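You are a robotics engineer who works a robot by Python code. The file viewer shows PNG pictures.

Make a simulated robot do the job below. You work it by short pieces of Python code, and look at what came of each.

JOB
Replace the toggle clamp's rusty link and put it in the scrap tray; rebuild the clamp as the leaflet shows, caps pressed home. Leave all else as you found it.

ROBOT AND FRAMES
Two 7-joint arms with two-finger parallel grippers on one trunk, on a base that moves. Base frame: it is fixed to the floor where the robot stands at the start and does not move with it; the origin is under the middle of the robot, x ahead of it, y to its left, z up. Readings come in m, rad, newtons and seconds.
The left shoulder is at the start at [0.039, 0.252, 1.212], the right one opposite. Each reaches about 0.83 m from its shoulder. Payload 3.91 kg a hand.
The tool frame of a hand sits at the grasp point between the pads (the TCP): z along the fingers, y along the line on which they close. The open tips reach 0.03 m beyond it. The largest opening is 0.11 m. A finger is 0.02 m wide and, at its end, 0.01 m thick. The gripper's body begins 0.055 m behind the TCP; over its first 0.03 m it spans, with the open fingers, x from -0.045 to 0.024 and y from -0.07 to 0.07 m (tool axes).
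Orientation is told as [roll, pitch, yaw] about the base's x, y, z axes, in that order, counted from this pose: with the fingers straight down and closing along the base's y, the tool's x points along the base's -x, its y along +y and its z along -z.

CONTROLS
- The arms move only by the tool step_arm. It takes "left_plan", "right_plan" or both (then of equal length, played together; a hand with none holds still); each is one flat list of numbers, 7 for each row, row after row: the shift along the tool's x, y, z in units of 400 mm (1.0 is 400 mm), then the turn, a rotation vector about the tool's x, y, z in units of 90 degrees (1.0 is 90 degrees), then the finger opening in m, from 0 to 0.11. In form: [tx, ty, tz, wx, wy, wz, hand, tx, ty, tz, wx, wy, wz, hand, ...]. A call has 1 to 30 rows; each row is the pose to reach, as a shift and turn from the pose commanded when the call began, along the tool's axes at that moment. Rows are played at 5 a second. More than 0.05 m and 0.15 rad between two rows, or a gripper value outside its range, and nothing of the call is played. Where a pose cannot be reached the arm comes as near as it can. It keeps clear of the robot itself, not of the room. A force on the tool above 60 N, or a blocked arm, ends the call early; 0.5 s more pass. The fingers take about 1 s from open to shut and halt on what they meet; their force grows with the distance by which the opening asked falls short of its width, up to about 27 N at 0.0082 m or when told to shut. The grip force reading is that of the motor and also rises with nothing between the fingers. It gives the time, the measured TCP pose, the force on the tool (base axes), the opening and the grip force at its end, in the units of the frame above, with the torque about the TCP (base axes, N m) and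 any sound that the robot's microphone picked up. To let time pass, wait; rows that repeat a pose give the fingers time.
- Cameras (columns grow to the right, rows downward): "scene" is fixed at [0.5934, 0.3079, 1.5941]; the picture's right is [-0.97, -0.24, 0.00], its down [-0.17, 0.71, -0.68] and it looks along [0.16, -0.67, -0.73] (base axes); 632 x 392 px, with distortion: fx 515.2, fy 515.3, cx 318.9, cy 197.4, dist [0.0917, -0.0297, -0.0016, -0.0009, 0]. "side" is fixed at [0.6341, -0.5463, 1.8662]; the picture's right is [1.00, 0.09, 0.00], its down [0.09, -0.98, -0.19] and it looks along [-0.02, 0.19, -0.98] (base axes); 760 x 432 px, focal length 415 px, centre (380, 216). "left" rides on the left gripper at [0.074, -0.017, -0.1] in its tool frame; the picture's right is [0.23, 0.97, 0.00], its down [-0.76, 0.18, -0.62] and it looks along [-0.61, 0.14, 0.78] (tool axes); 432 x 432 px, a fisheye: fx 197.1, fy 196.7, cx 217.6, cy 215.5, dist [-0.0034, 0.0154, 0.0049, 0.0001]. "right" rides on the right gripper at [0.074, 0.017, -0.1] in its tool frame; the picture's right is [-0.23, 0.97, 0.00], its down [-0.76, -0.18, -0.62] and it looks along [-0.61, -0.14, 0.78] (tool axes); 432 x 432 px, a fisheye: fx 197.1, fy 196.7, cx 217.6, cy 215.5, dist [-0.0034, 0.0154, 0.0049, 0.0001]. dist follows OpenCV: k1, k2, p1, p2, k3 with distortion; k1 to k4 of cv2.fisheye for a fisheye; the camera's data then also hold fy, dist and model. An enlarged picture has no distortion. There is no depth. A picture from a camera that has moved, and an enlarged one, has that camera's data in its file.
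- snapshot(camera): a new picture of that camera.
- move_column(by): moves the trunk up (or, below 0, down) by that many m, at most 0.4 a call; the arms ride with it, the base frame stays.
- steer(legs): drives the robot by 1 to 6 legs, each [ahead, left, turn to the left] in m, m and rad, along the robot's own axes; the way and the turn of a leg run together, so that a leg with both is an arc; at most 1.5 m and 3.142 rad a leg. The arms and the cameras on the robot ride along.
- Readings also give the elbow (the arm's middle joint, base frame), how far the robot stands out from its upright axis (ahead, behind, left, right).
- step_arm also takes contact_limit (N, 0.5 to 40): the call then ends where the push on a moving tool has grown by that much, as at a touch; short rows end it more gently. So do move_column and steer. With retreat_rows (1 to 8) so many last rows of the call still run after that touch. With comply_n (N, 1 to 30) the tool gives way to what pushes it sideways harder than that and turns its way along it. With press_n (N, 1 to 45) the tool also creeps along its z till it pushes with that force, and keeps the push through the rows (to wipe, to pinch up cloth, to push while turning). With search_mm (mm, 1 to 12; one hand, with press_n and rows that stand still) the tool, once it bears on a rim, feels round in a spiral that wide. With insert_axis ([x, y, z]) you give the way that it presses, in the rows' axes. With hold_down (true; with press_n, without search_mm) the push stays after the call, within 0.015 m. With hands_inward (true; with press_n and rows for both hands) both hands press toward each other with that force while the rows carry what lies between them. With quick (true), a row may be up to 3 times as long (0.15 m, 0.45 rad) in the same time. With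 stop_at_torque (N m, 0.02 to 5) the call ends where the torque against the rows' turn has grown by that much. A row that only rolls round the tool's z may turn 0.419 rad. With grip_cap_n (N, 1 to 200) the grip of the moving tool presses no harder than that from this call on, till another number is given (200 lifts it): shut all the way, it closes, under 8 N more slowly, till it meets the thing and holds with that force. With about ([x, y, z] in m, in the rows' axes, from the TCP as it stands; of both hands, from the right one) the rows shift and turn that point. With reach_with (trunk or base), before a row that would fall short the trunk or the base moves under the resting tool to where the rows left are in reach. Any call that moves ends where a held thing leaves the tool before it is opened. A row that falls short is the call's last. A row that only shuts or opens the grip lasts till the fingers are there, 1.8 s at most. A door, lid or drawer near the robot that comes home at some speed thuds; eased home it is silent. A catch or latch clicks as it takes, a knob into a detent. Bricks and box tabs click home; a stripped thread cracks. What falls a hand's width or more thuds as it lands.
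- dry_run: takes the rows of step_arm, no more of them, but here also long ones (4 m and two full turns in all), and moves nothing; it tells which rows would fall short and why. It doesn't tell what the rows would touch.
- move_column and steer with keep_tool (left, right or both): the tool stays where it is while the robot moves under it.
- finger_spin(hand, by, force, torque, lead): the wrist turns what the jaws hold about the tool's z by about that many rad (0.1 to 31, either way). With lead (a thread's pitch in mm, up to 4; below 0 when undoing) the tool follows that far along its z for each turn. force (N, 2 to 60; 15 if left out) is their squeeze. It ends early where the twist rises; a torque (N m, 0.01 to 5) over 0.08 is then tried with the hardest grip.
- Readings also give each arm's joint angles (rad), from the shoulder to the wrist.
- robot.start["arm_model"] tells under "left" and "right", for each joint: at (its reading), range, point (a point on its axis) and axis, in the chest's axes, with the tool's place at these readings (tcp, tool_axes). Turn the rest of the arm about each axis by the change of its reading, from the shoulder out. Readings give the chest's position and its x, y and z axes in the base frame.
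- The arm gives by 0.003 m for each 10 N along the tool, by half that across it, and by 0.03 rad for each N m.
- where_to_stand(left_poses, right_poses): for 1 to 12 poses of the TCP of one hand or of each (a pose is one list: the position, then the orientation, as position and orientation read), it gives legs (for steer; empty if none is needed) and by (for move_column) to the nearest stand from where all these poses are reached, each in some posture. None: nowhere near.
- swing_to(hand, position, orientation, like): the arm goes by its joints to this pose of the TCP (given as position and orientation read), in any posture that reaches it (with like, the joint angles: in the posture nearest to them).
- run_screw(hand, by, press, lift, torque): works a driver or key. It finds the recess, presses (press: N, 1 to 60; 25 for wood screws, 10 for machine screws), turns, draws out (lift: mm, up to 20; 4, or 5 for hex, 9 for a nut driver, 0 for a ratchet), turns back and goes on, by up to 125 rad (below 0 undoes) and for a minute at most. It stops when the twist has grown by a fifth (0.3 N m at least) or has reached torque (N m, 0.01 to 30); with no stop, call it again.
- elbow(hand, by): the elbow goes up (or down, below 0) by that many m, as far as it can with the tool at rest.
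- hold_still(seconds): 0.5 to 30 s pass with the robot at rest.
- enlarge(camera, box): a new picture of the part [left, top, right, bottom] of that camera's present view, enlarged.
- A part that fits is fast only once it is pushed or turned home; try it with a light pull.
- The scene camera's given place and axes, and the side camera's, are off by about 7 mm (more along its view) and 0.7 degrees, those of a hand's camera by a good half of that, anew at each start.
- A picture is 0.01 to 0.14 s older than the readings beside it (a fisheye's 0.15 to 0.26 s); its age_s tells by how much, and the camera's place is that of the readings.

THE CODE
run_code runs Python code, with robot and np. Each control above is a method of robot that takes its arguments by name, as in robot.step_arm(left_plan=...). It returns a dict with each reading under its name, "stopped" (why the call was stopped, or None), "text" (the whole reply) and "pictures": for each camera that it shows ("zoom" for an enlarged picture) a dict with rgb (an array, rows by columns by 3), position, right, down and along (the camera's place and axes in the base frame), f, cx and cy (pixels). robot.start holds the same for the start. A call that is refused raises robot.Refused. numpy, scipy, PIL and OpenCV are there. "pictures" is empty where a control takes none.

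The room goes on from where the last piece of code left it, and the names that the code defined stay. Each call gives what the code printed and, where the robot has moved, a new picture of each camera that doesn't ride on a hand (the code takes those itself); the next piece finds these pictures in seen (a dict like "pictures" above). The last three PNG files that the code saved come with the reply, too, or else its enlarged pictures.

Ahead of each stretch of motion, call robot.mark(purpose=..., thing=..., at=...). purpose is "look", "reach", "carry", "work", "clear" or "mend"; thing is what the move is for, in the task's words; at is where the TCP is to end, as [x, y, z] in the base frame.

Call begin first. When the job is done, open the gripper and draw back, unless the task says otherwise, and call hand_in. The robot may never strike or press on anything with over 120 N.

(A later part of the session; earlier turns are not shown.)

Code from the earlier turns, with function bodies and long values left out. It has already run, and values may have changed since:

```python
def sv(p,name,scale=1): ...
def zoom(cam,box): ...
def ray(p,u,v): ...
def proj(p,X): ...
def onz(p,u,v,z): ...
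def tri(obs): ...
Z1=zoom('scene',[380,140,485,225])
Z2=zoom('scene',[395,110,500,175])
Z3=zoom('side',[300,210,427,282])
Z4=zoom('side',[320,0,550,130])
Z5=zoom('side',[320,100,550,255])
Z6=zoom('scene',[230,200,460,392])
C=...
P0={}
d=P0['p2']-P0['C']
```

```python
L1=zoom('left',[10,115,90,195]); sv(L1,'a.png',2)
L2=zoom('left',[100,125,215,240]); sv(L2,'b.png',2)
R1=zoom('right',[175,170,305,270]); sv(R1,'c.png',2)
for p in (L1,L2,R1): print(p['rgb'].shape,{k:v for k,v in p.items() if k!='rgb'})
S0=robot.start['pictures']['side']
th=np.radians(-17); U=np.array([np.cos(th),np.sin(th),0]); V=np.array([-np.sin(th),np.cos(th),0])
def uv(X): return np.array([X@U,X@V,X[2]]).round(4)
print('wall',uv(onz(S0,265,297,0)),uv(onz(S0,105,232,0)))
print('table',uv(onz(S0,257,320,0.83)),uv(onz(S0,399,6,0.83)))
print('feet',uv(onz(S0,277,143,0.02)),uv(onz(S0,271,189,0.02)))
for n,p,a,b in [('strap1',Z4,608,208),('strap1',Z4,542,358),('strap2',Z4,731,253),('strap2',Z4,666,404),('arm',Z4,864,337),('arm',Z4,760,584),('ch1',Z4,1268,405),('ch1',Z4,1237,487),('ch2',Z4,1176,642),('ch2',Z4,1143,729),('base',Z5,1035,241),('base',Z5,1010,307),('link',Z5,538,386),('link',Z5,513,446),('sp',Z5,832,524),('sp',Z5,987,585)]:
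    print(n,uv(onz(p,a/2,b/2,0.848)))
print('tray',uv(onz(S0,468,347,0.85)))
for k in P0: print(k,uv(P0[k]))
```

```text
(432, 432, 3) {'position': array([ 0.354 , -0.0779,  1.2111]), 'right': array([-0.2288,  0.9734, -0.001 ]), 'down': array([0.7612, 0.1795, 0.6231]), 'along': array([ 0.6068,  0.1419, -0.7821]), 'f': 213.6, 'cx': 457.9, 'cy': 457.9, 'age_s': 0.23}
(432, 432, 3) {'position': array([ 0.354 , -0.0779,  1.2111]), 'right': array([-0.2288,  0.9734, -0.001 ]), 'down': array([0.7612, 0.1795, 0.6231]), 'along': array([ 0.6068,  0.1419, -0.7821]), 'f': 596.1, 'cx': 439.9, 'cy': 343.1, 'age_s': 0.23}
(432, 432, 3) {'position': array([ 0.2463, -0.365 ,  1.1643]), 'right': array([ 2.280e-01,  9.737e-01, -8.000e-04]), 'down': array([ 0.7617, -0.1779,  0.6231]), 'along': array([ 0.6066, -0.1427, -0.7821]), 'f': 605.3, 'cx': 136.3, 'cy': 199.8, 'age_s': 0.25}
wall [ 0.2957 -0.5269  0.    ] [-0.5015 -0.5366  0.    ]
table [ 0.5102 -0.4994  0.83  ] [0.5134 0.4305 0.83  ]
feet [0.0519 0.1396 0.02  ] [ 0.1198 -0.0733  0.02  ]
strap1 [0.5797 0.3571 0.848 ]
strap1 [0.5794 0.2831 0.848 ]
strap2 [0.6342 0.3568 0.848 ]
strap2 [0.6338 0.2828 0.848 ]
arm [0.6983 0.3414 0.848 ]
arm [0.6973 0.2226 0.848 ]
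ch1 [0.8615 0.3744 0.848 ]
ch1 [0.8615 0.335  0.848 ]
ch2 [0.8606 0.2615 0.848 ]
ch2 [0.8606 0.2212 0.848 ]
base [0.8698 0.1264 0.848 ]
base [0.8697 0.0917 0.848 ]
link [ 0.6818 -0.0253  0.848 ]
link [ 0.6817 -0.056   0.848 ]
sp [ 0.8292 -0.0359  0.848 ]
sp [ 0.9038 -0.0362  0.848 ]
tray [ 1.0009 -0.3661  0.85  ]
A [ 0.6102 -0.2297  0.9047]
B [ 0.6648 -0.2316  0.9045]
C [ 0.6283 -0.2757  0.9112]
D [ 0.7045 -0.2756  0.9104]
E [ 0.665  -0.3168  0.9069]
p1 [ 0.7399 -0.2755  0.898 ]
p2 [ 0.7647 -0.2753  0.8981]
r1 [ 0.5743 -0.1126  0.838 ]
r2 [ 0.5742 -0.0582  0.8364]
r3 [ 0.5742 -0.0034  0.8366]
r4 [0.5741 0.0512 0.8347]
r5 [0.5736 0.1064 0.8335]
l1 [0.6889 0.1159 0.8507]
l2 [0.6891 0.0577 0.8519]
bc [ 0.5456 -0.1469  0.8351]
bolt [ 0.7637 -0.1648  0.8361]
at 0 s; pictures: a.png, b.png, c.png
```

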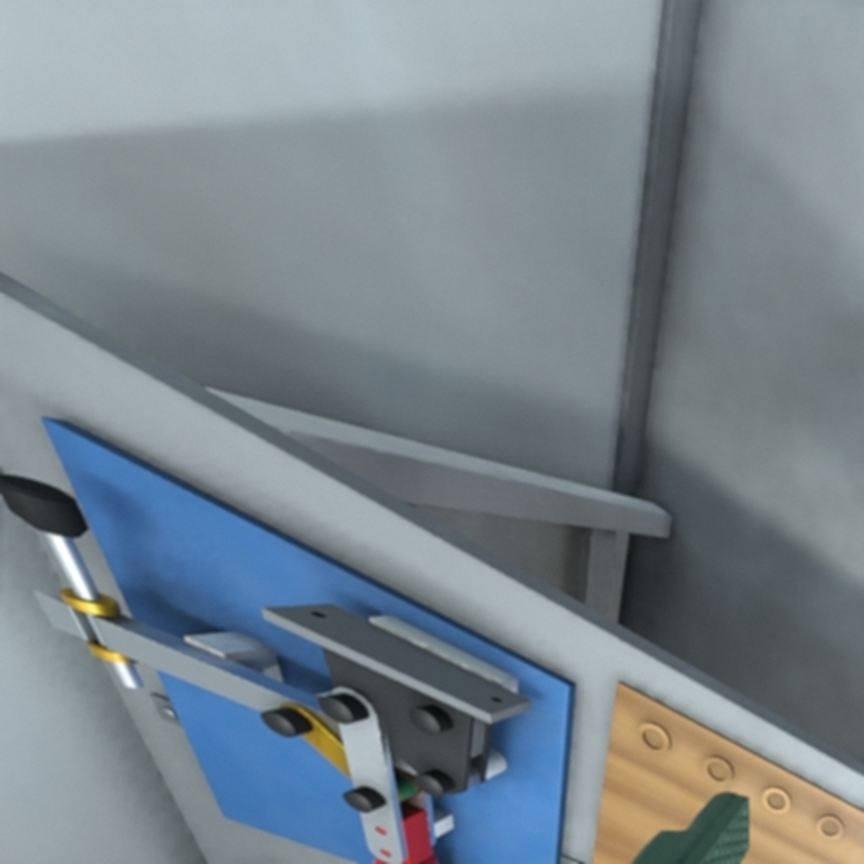

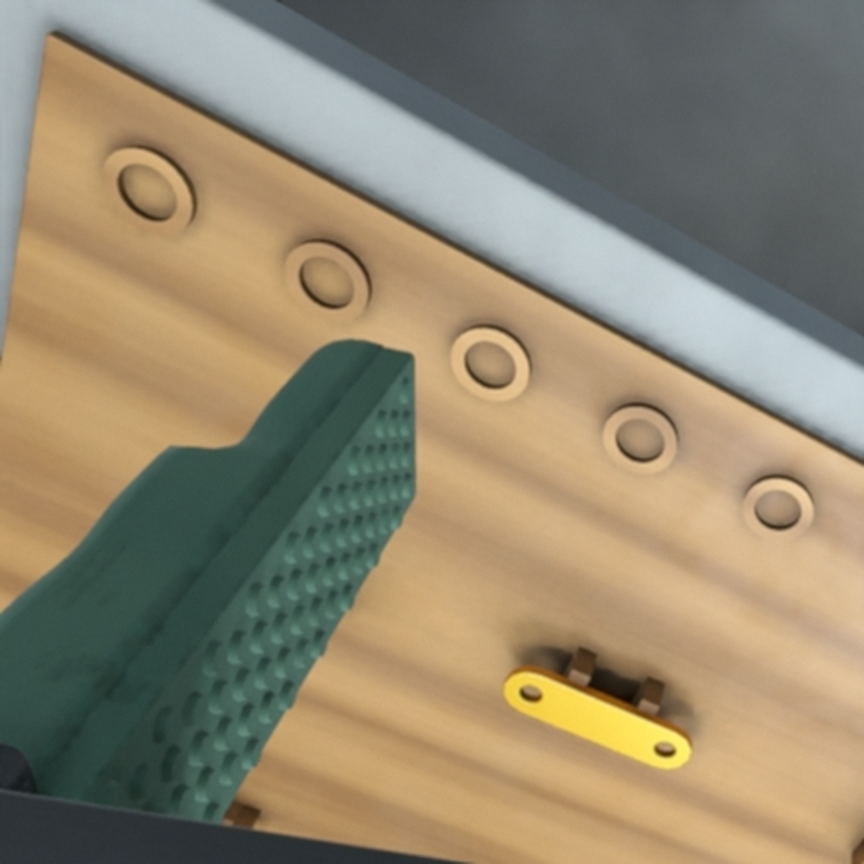

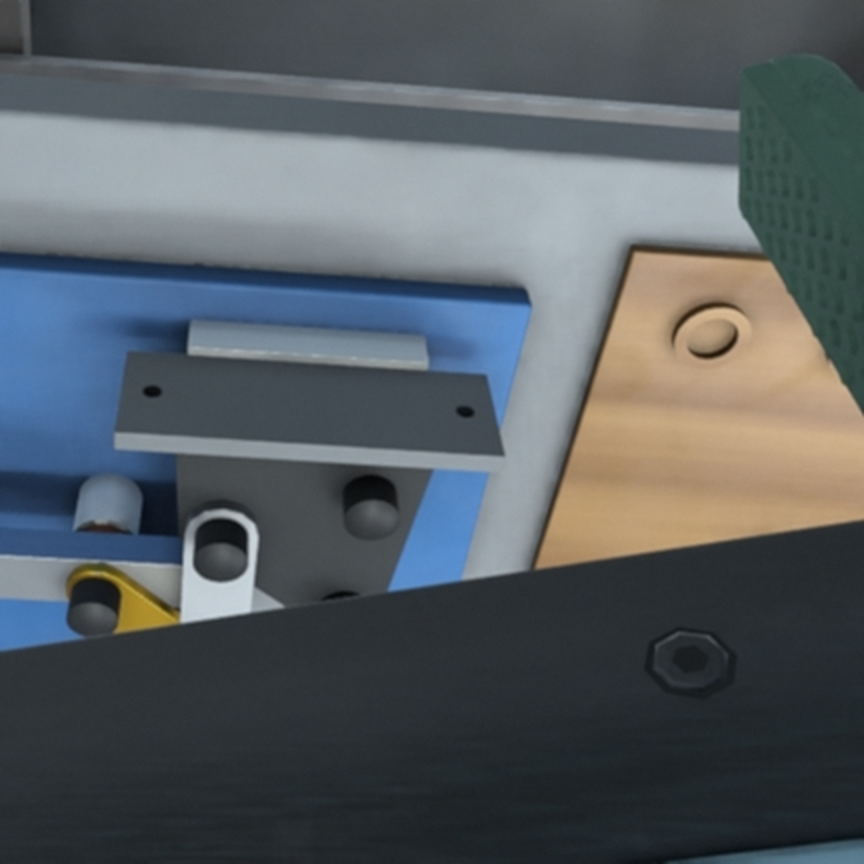

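```python
from scipy.spatial.transform import Rotation as Ro, Slerp
R0=np.diag([-1.,1,-1])
def Rof(o): return Ro.from_euler('xyz',o).as_matrix()@R0
def oof(R): return Ro.from_matrix(R@R0.T).as_euler('xyz')
def Rz(a): return Ro.from_euler('z',a).as_matrix()
def W(u,v,z): return U*u+V*v+np.array([0,0,z])
def RT(deg): return Rz(th+np.radians(deg))@R0
def rowsof(p0,Rc,poses):
    out=[]
    for p,R,w in poses:
        out+=list(Rc.T@(p-p0)/0.4)+list(Ro.from_matrix(Rc.T@R).as_rotvec()/(np.pi/2))+[float(w)]
    return [float(x) for x in out]
st=robot.start
pr=np.array(st['right_position']);Rr=Rof(st['right_orientation'])
tg=[('spindle',.64,-.43,.91,0),('sprest',.866,-.036,.87,0),('A',.61,-.23,.925,0),('capspot',.76,-.1,.865,0),('strap',.72,-.275,.925,0),('straprest',.634,.32,.88,90),('link',.685,-.296,.92,45),('linkrest',.68,-.04,.88,90),('cheek',.62,-.25,.92,0),('ch2',.86,.24,.88,0),('arm',.665,-.35,.91,90),('armrest',.698,.28,.88,90),('rust',.685,-.296,.9,45),('tray',.99,-.35,.87,45),('new',.689,.087,.88,90)]
def trystand(uc,vc,phi):
    c=W(uc,vc,0);Rb=Rz(th+np.radians(phi))
    for part in (tg[:8],tg[8:]):
        poses=[(Rb.T@(W(u,v,z)-c),Rb.T@RT(a),0.05) for n,u,v,z,a in part]
        r=robot.dry_run(right_plan=rowsof(pr,Rr,poses))
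        print((uc,vc,phi),[t[0] for t in part],'\n  ',r['text'])
for s in [(.3,.17,0),(.28,.17,17),(.26,.17,35)]:
    try: trystand(*s)
    except robot.Refused as e: print('ref',e)
print('knee',uv(onz(S0,250,100,0.45)),uv(onz(S0,232,168,0.45)),'chest',uv(onz(S0,175,20,1.25)),uv(onz(S0,165,65,1.15)),'cart leg',uv(onz(S0,349,96,0)))
```

```text
(0.3, 0.17, 0) ['spindle', 'sprest', 'A', 'capspot', 'strap', 'straprest', 'link', 'linkrest'] 
   every row is in reach
(0.3, 0.17, 0) ['cheek', 'ch2', 'arm', 'armrest', 'rust', 'tray', 'new'] 
   right hand would fall short: row 2, 3, 4, 5, 6, 7 (row 2: the arm would meet the other arm; short by 0.266 m and 0.0 rad; another posture of the arm reaches the last pose; with reach_with the robot looks for a place from which the rows are in reach)
(0.28, 0.17, 17) ['spindle', 'sprest', 'A', 'capspot', 'strap', 'straprest', 'link', 'linkrest'] 
   every row is in reach
(0.28, 0.17, 17) ['cheek', 'ch2', 'arm', 'armrest', 'rust', 'tray', 'new'] 
   right hand would fall short: row 4, 5, 6 (row 4: the arm would meet the other arm; short by 0.142 m and 0.0 rad; another posture of the arm reaches the last pose; with reach_with the robot looks for a place from which the rows are in reach)
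(0.26, 0.17, 35) ['spindle', 'sprest', 'A', 'capspot', 'strap', 'straprest', 'link', 'linkrest'] 
   right hand would fall short: row 6 (row 6: the arm would meet the other arm; short by 0.033 m and 0.087 rad; another posture of the arm reaches the last pose; with reach_with the robot looks for a place from which the rows are in reach)
(0.26, 0.17, 35) ['cheek', 'ch2', 'arm', 'armrest', 'rust', 'tray', 'new'] 
   right hand would fall short: row 4, 6 (row 4: the arm would meet the other arm; short by 0.006 m and 0.0 rad; another posture of the arm reaches the last pose; with reach_with the robot looks for a place from which the rows are in reach)
knee [0.0563 0.143  0.45  ] [ 0.1093 -0.1167  0.45  ] chest [ 0.2796 -0.0451  1.25  ] [ 0.2273 -0.0901  1.15  ] cart leg [0.2672 0.4947 0.    ]
at 0 s; pictures: scene, side
```

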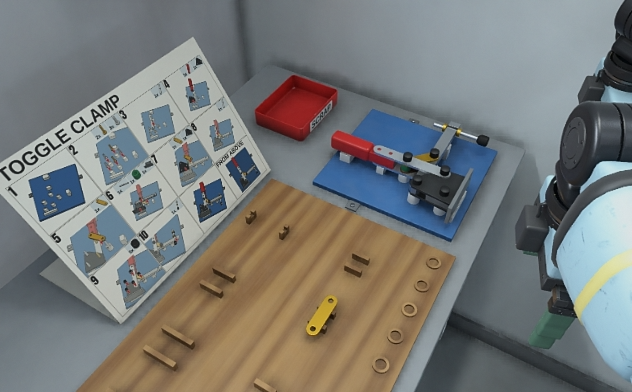

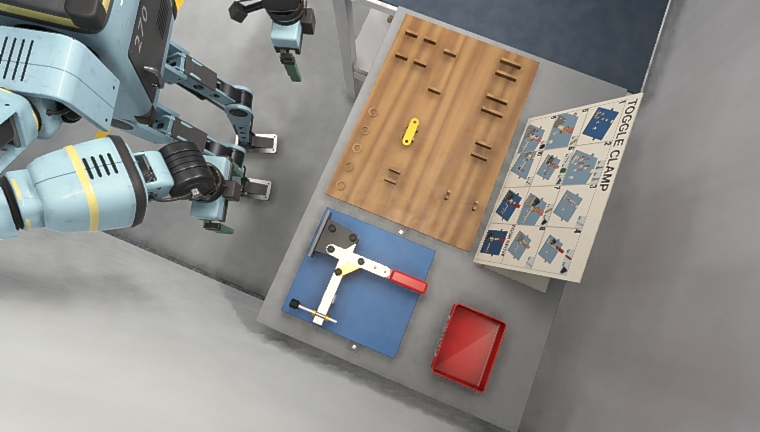

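```python
import pickle,os
def zat(cam,X,mag=6,base=None):
    p=base or robot.start['pictures'][cam]
    if cam=='scene':
        d=X-p['position'];x=d@p['right']/(d@p['along']);y=d@p['down']/(d@p['along']);r2=x*x+y*y;k=1+.0917*r2-.0297*r2*r2
        c=np.array([318.9+515.2*x*k,197.4+515.3*y*k]);w,h=632/mag,389/mag;Wd,H=632,392
    else:
        c=proj(p,X);w,h=760/mag,432/mag;Wd,H=760,432
    l=min(max(c[0]-w/2,0),Wd-w);t=min(max(c[1]-h/2,0),H-h)
    return zoom(cam,[float(l),float(t),float(l+w),float(t+h)])
REF={}
REF['s_spin']=zoom('side',[265,270,392,342])
REF['s_link']=zoom('side',[348,96,475,168])
REF['s_sprest']=zoom('side',[375,155,502,227])
REF['s_mid']=zoom('side',[280,235,407,307])
REF['c_link']=zoom('scene',[270,283,375,348])
REF['c_sprest']=zoom('scene',[215,192,320,257])
REF['c_mid']=zoom('scene',[365,142,470,207])
REF['c_base']=zoom('scene',[385,160,490,225])
sv(REF['s_spin'],'a.png',2);sv(REF['c_link'],'b.png',2);sv(REF['c_sprest'],'c.png',2)
```

```text
at 0 s; pictures: a.png, b.png, c.png
```

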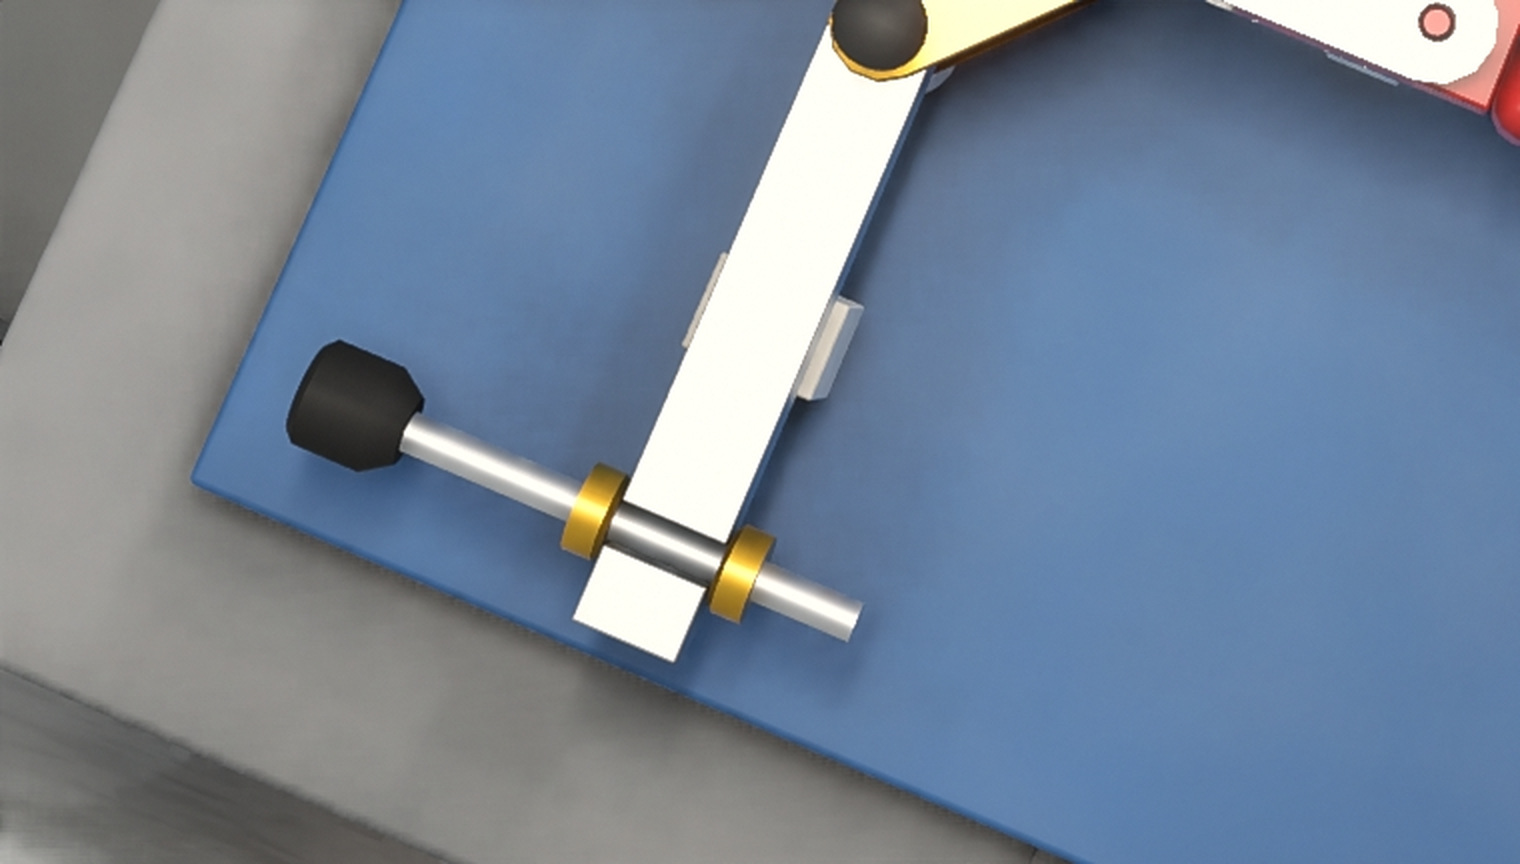

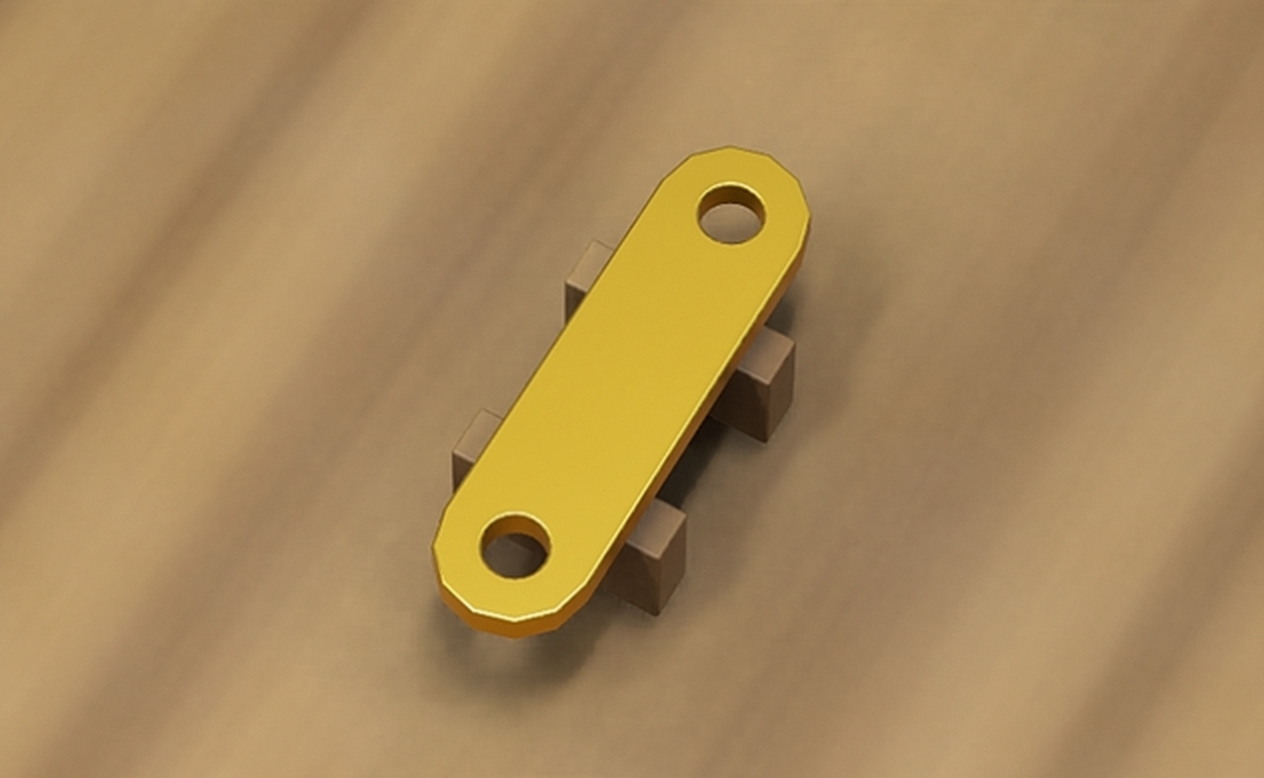

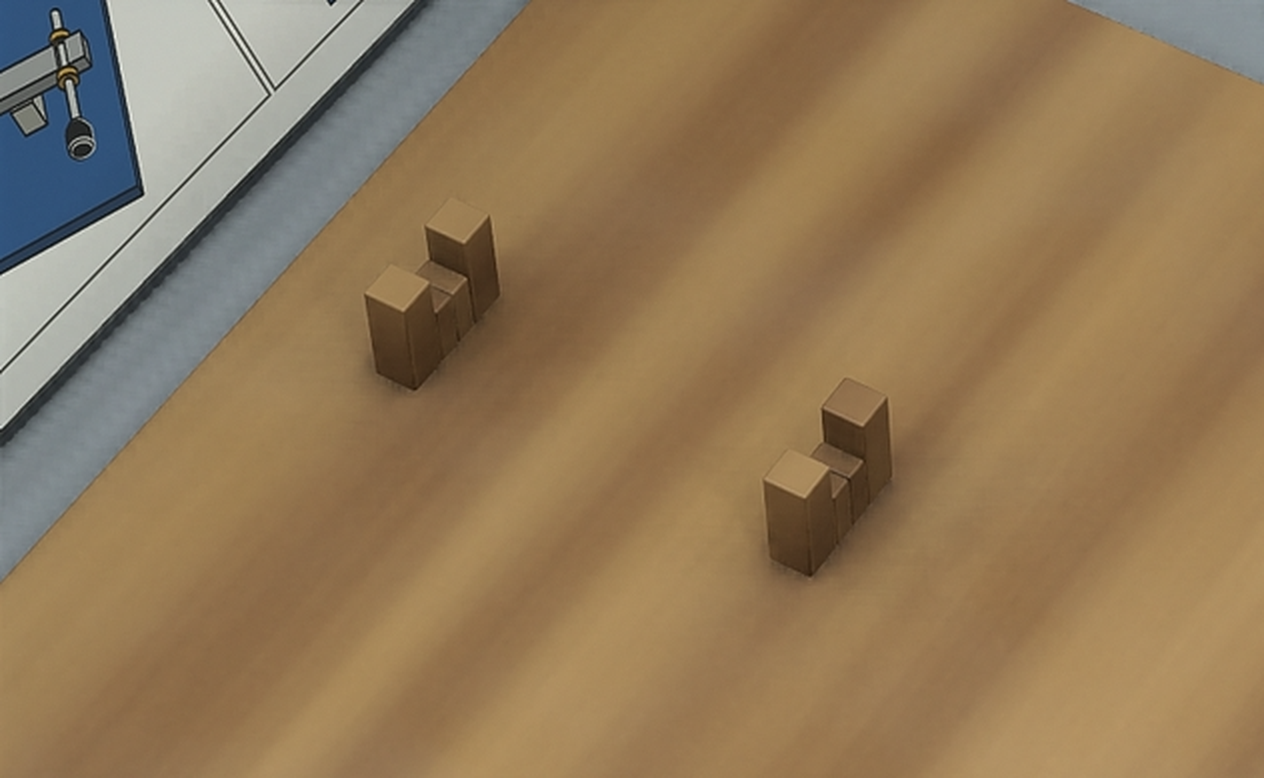

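```python
sv(REF['s_link'],'a.png',2);sv(REF['s_sprest'],'b.png',2);sv(zoom('side',[0,0,330,250]),'c.png',1.6)
```

```text
at 0 s; pictures: a.png, b.png, c.png
```

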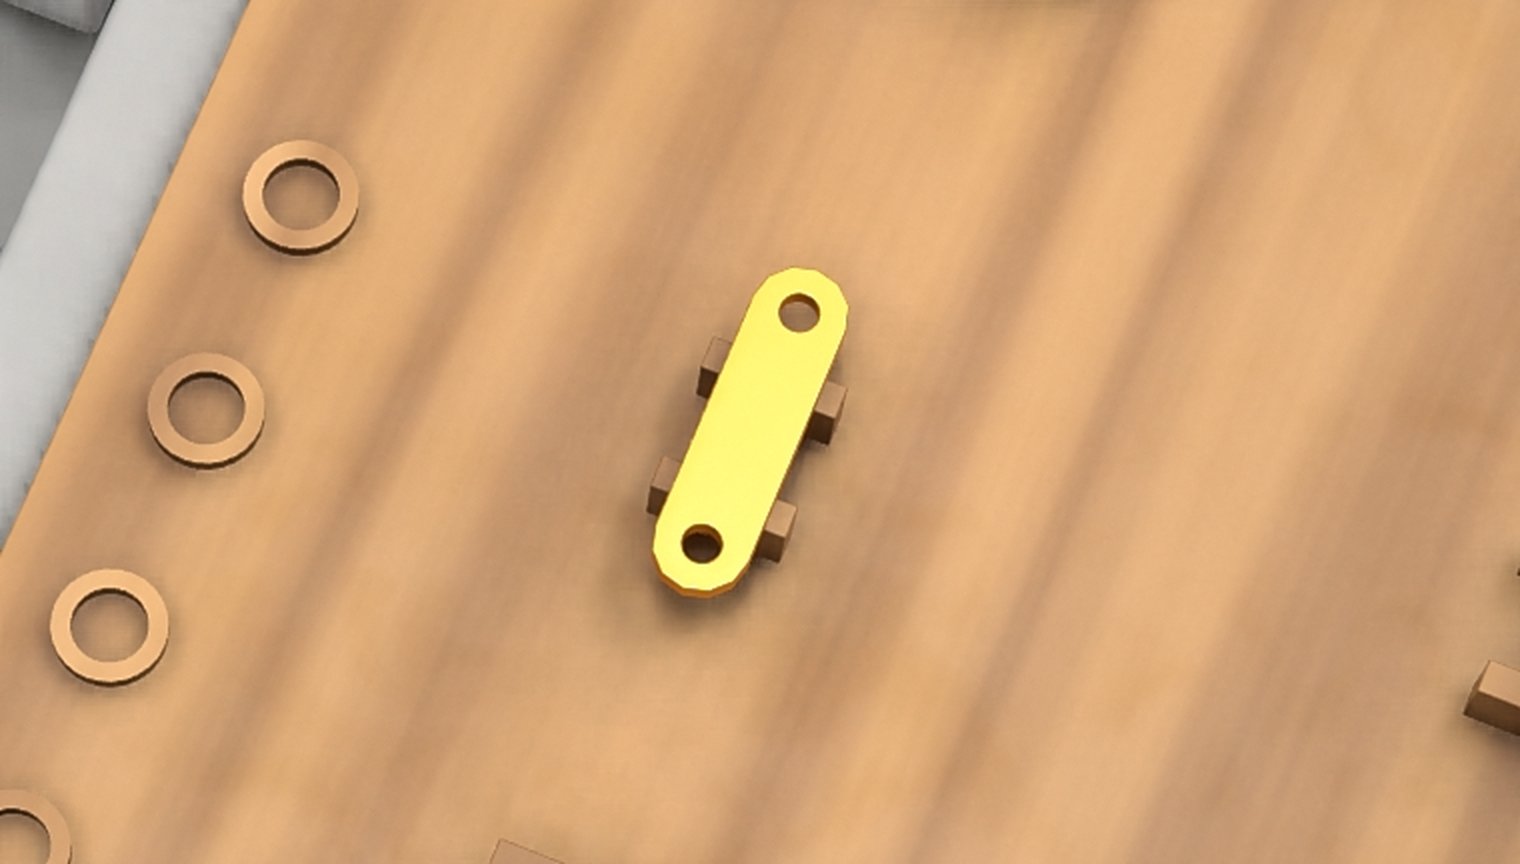

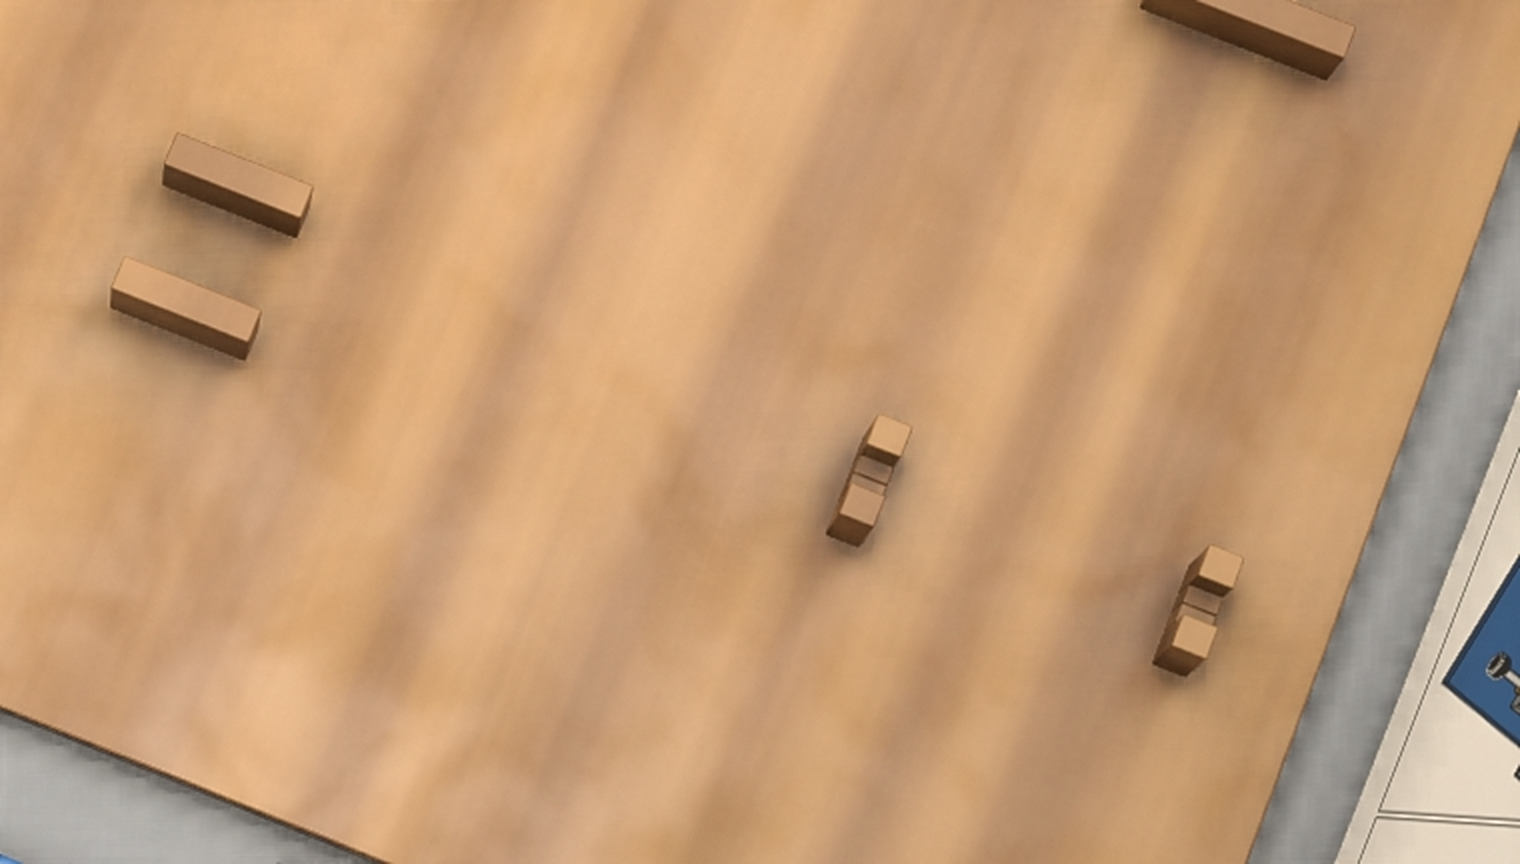

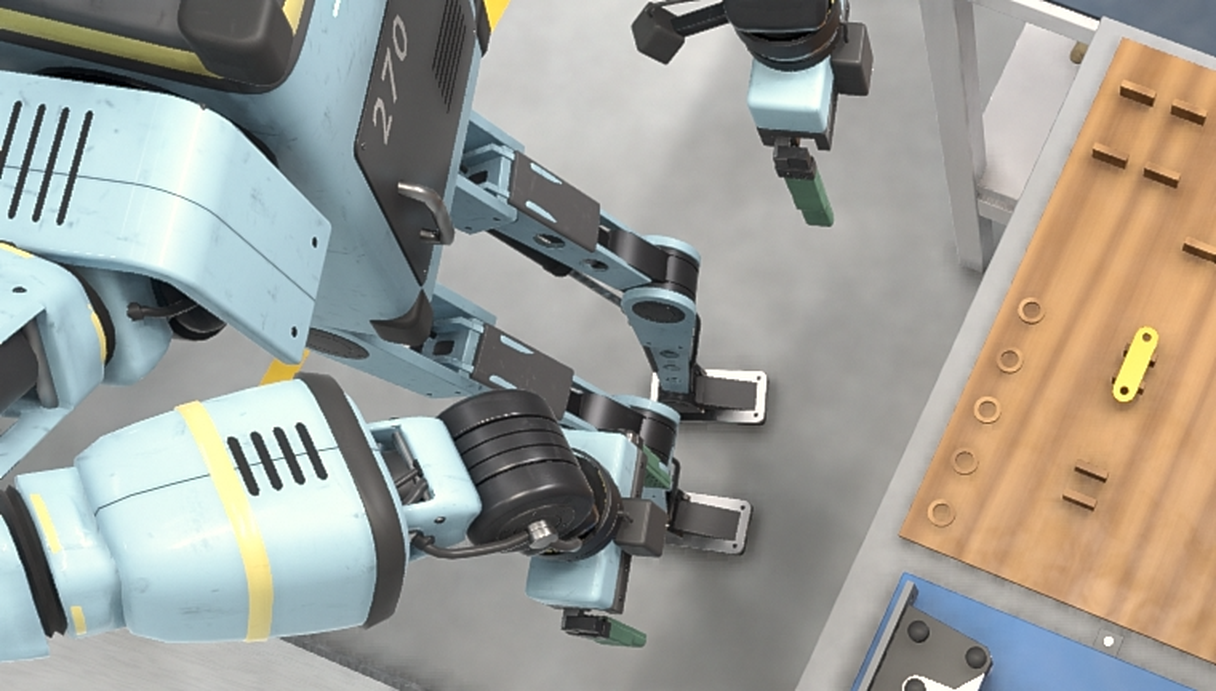

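```python
robot.mark(purpose='reach',thing='toggle clamp',at=[0.615,-0.337,1.062])
r=robot.steer(legs=[[0.296,0.045,0.0]])
print(r['text']); last=r
R2=zoom('right',[90,60,290,260]); sv(R2,'a.png',2.5)
print({k:v for k,v in R2.items() if k!='rgb'})
```

```text
time_s: 1.9
left_position: [0.727, -0.0173, 1.1097]
left_orientation: [-0.001, 0.002, 0.001]
left_force: [0.7, -0.5, -0.5]
left_ft_torque: [0.01, 0.02, -0.03]
left_width: 0.11
left_finger_force: 0.1
left_joint angles: [2.075, 0.052, -1.536, 1.508, -1.379, 1.627, -1.677]
left_elbow: [0.6648, 0.2829, 1.2761]
right_position: [0.6183, -0.3387, 1.0611]
right_orientation: [-0.003, 0.003, -0.002]
right_force: [0.0, -0.4, 0.6]
right_ft_torque: [-0.02, 0.02, 0.06]
right_width: 0.1101
right_finger_force: 0.1
right_joint angles: [0.188, 2.306, -0.117, 2.316, 2.025, -0.925, 0.592]
right_elbow: [0.3865, -0.4573, 1.4252]
trunk travel left (down, up): [-0.467, 0.047]
robot x, y, heading: [0.2963, 0.0447, -0.005]
stands out: [0.477, 0.28, 0.315, 0.58]
chest position: [0.3197, 0.0446, 1.2181]
chest axes: [[0.9517, -0.0019, -0.3069], [0.0017, 1.0, -0.0008], [0.3069, 0.0002, 0.9517]]
{'position': array([ 0.545 , -0.3209,  1.1627]), 'right': array([ 0.2294,  0.9733, -0.001 ]), 'down': array([ 0.7633, -0.1793,  0.6206]), 'along': array([ 0.6039, -0.1432, -0.7841]), 'f': 289.9, 'cx': 288.6, 'cy': 353.1, 'age_s': 0.237}
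at 2 s; pictures: scene, side, a.png
```

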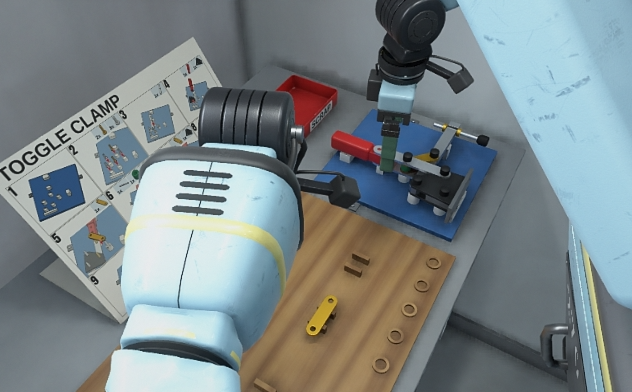

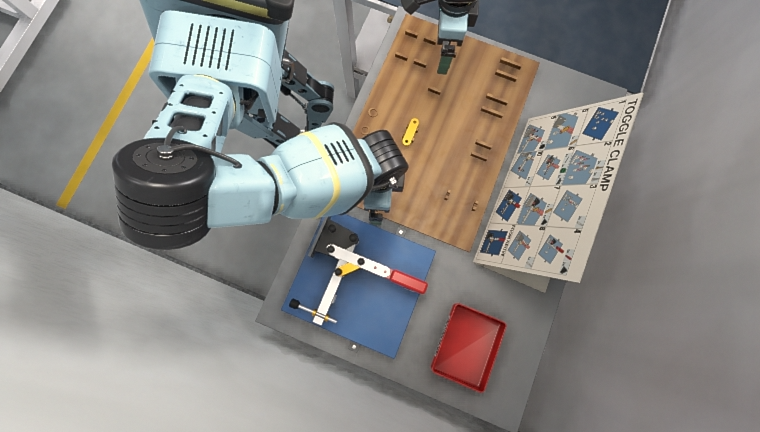

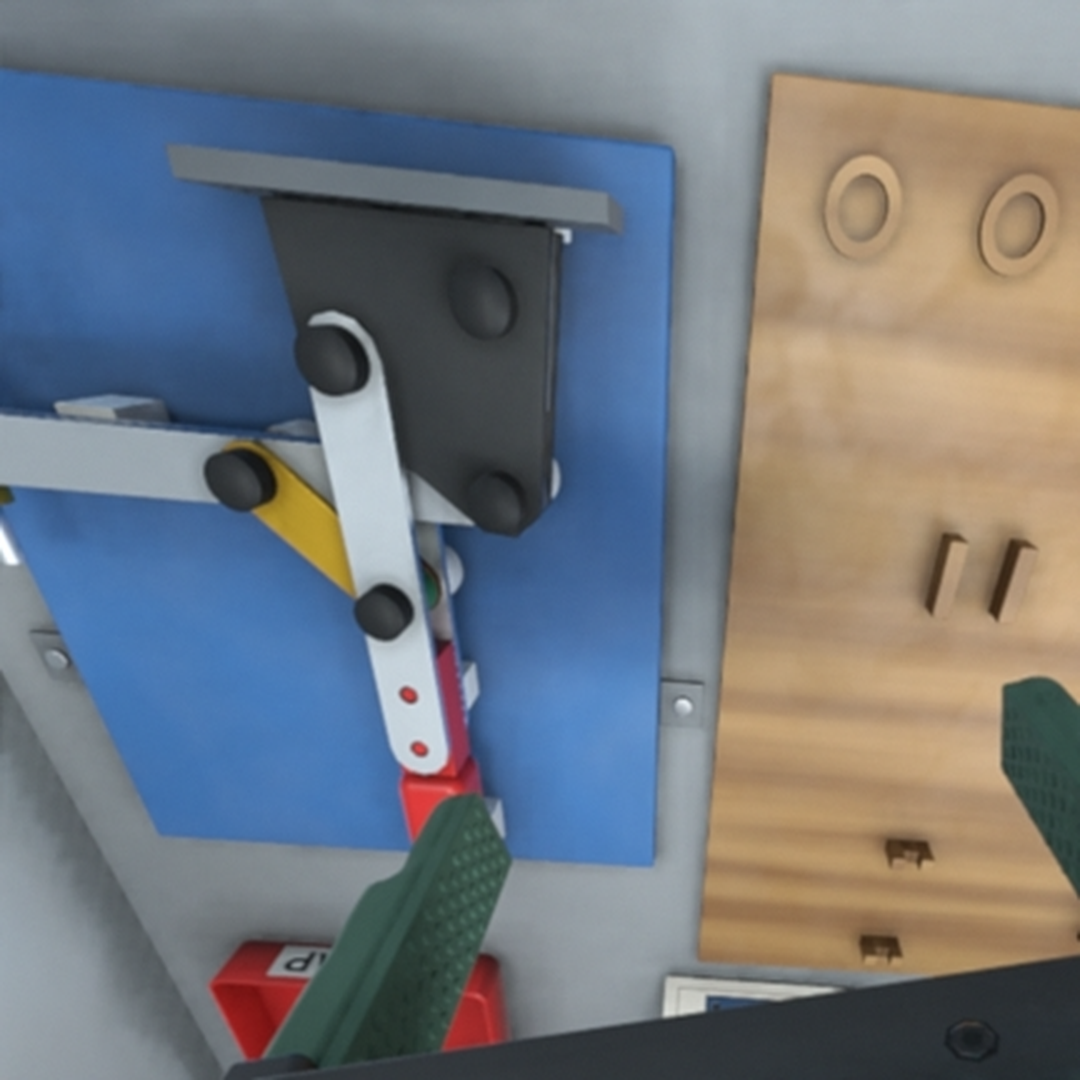

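```python
def hz(cam,box):
    r=robot.enlarge(camera=cam,box=[float(b) for b in box]); p=r['pictures']['zoom']; p['cam']=cam
    for h in('left','right'):
        p[h+'_p']=np.array(last[h+'_position']);p[h+'_R']=Rof(last[h+'_orientation']);p[h+'_w']=last[h+'_width']
    p['t']=last['time_s']
    return p
def tag(p,cam,rd):
    p['cam']=cam
    for h in('left','right'):
        p[h+'_p']=np.array(rd[h+'_position']);p[h+'_R']=Rof(rd[h+'_orientation']);p[h+'_w']=rd[h+'_width']
    p['t']=rd['time_s']
for p in (Z1,Z2,Z6): tag(p,'scene',st)
for p in (Z3,Z4,Z5): tag(p,'side',st)
for k,p in REF.items(): tag(p,'side' if k[0]=='s' else 'scene',st)
tag(L1,'left',st);tag(L2,'left',st);tag(R1,'right',st);tag(R2,'right',last)
R3=hz('right',[125,75,225,175]); sv(R3,'a.png',2.5)
Z7=hz('scene',[340,115,445,180]); sv(Z7,'b.png',2)
R4=hz('right',[135,150,310,215]); sv(R4,'c.png',2.5)
print(robot.enlarge(camera='scene',box=[0,0,100,100]).keys())
```

```text
dict_keys(['stopped', 'text', '3.98 times; it has an f, cx and cy of its own', 'pictures'])
at 2 s; pictures: a.png, b.png, c.png
```

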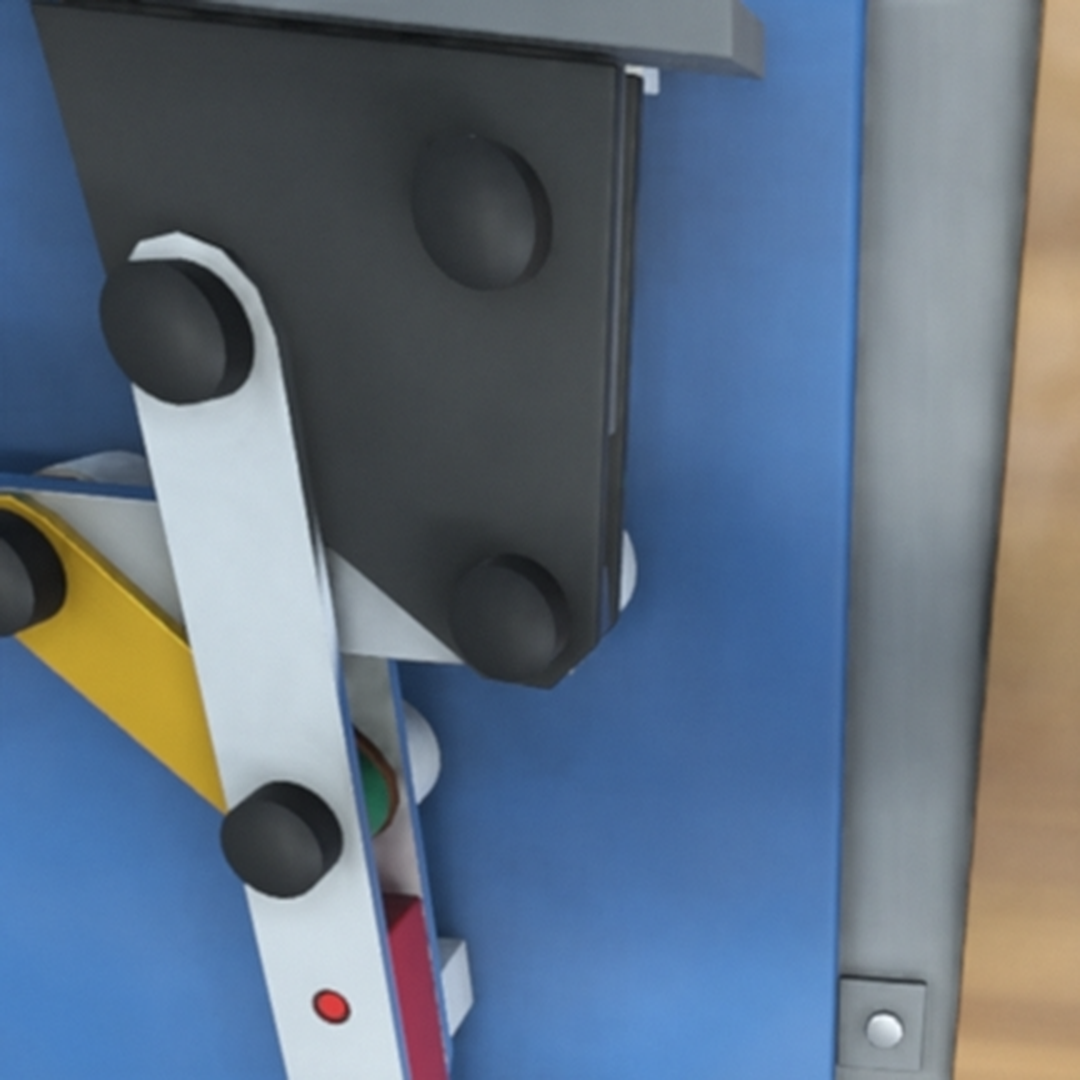

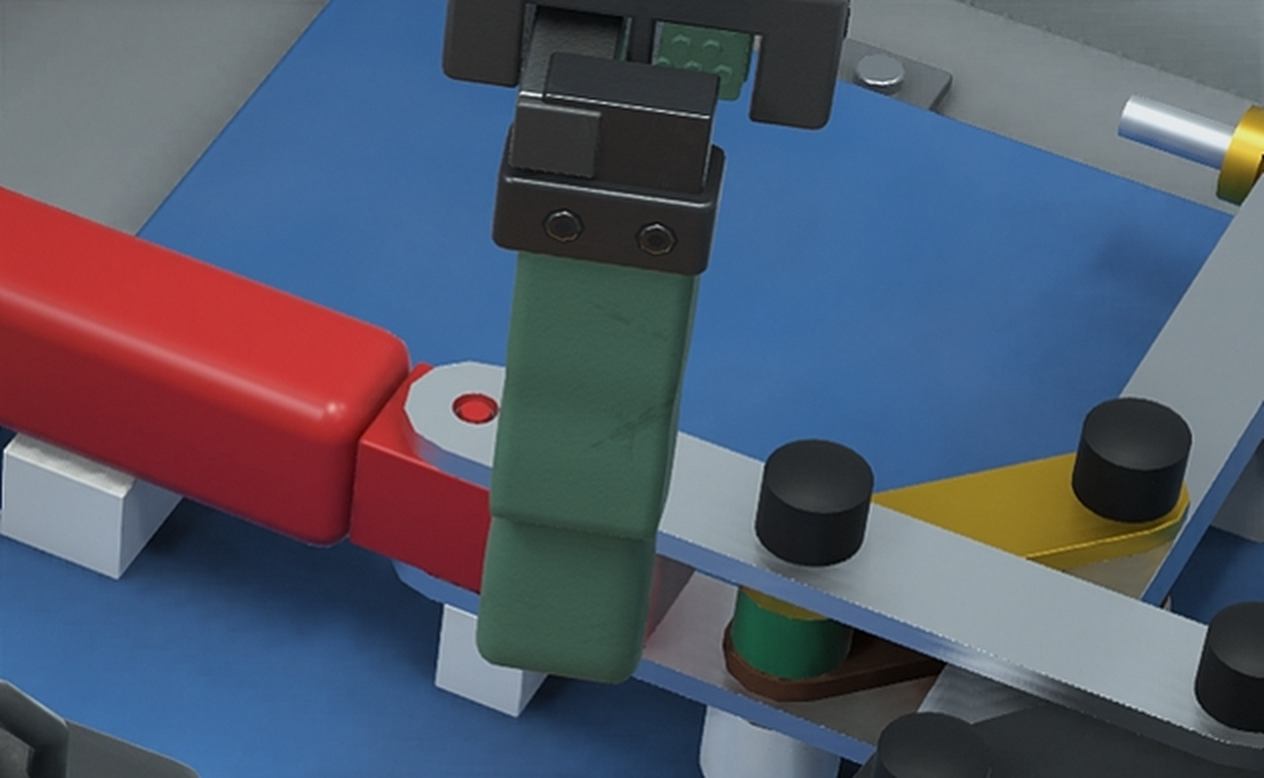

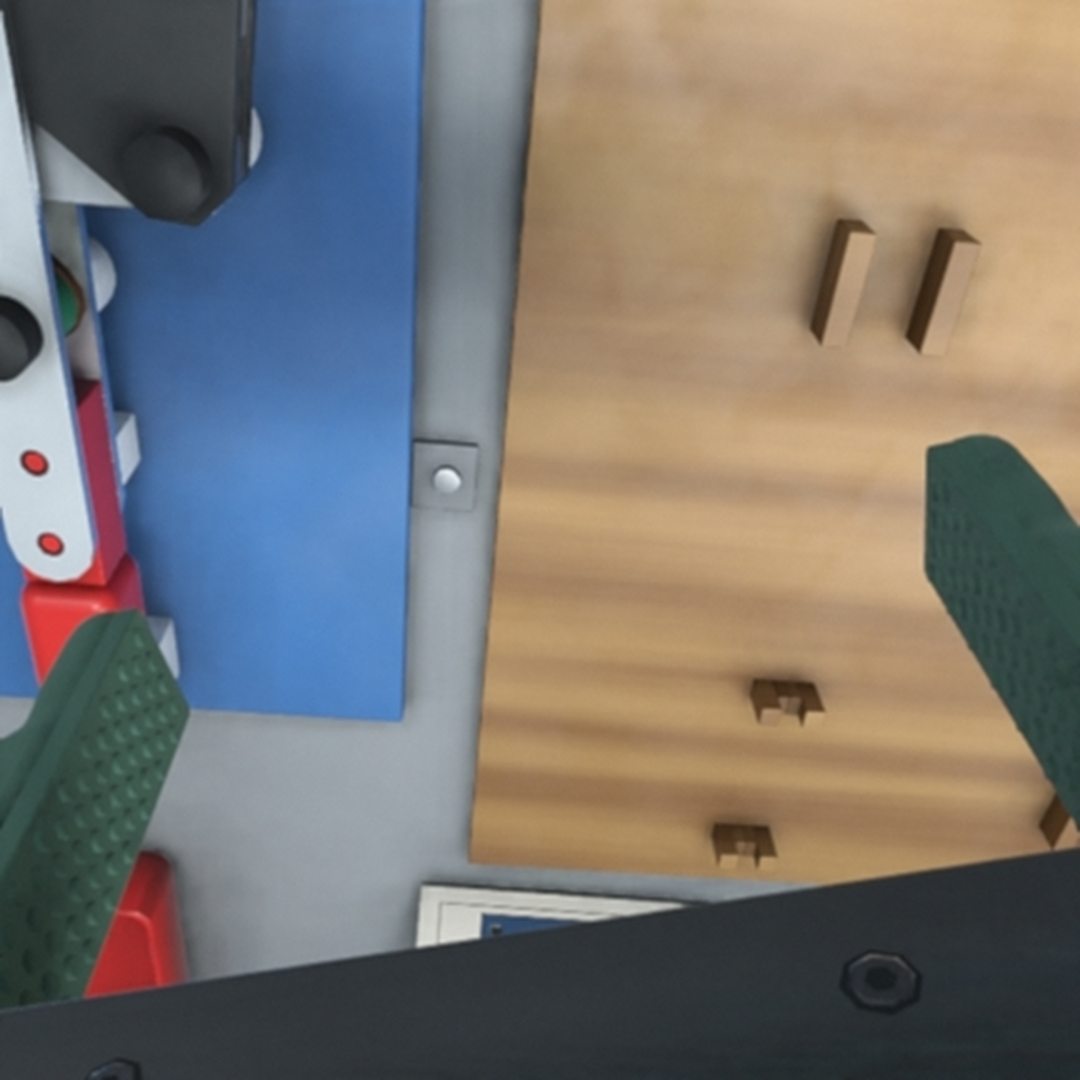

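```python
L3=hz('left',[110,70,300,230]); sv(L3,'a.png',2.5)
Z8=hz('side',[385,20,512,92]); sv(Z8,'b.png',2)
R5=hz('right',[225,70,360,215]); sv(R5,'c.png',2.5)
```

```text
at 2 s; pictures: a.png, b.png, c.png
```

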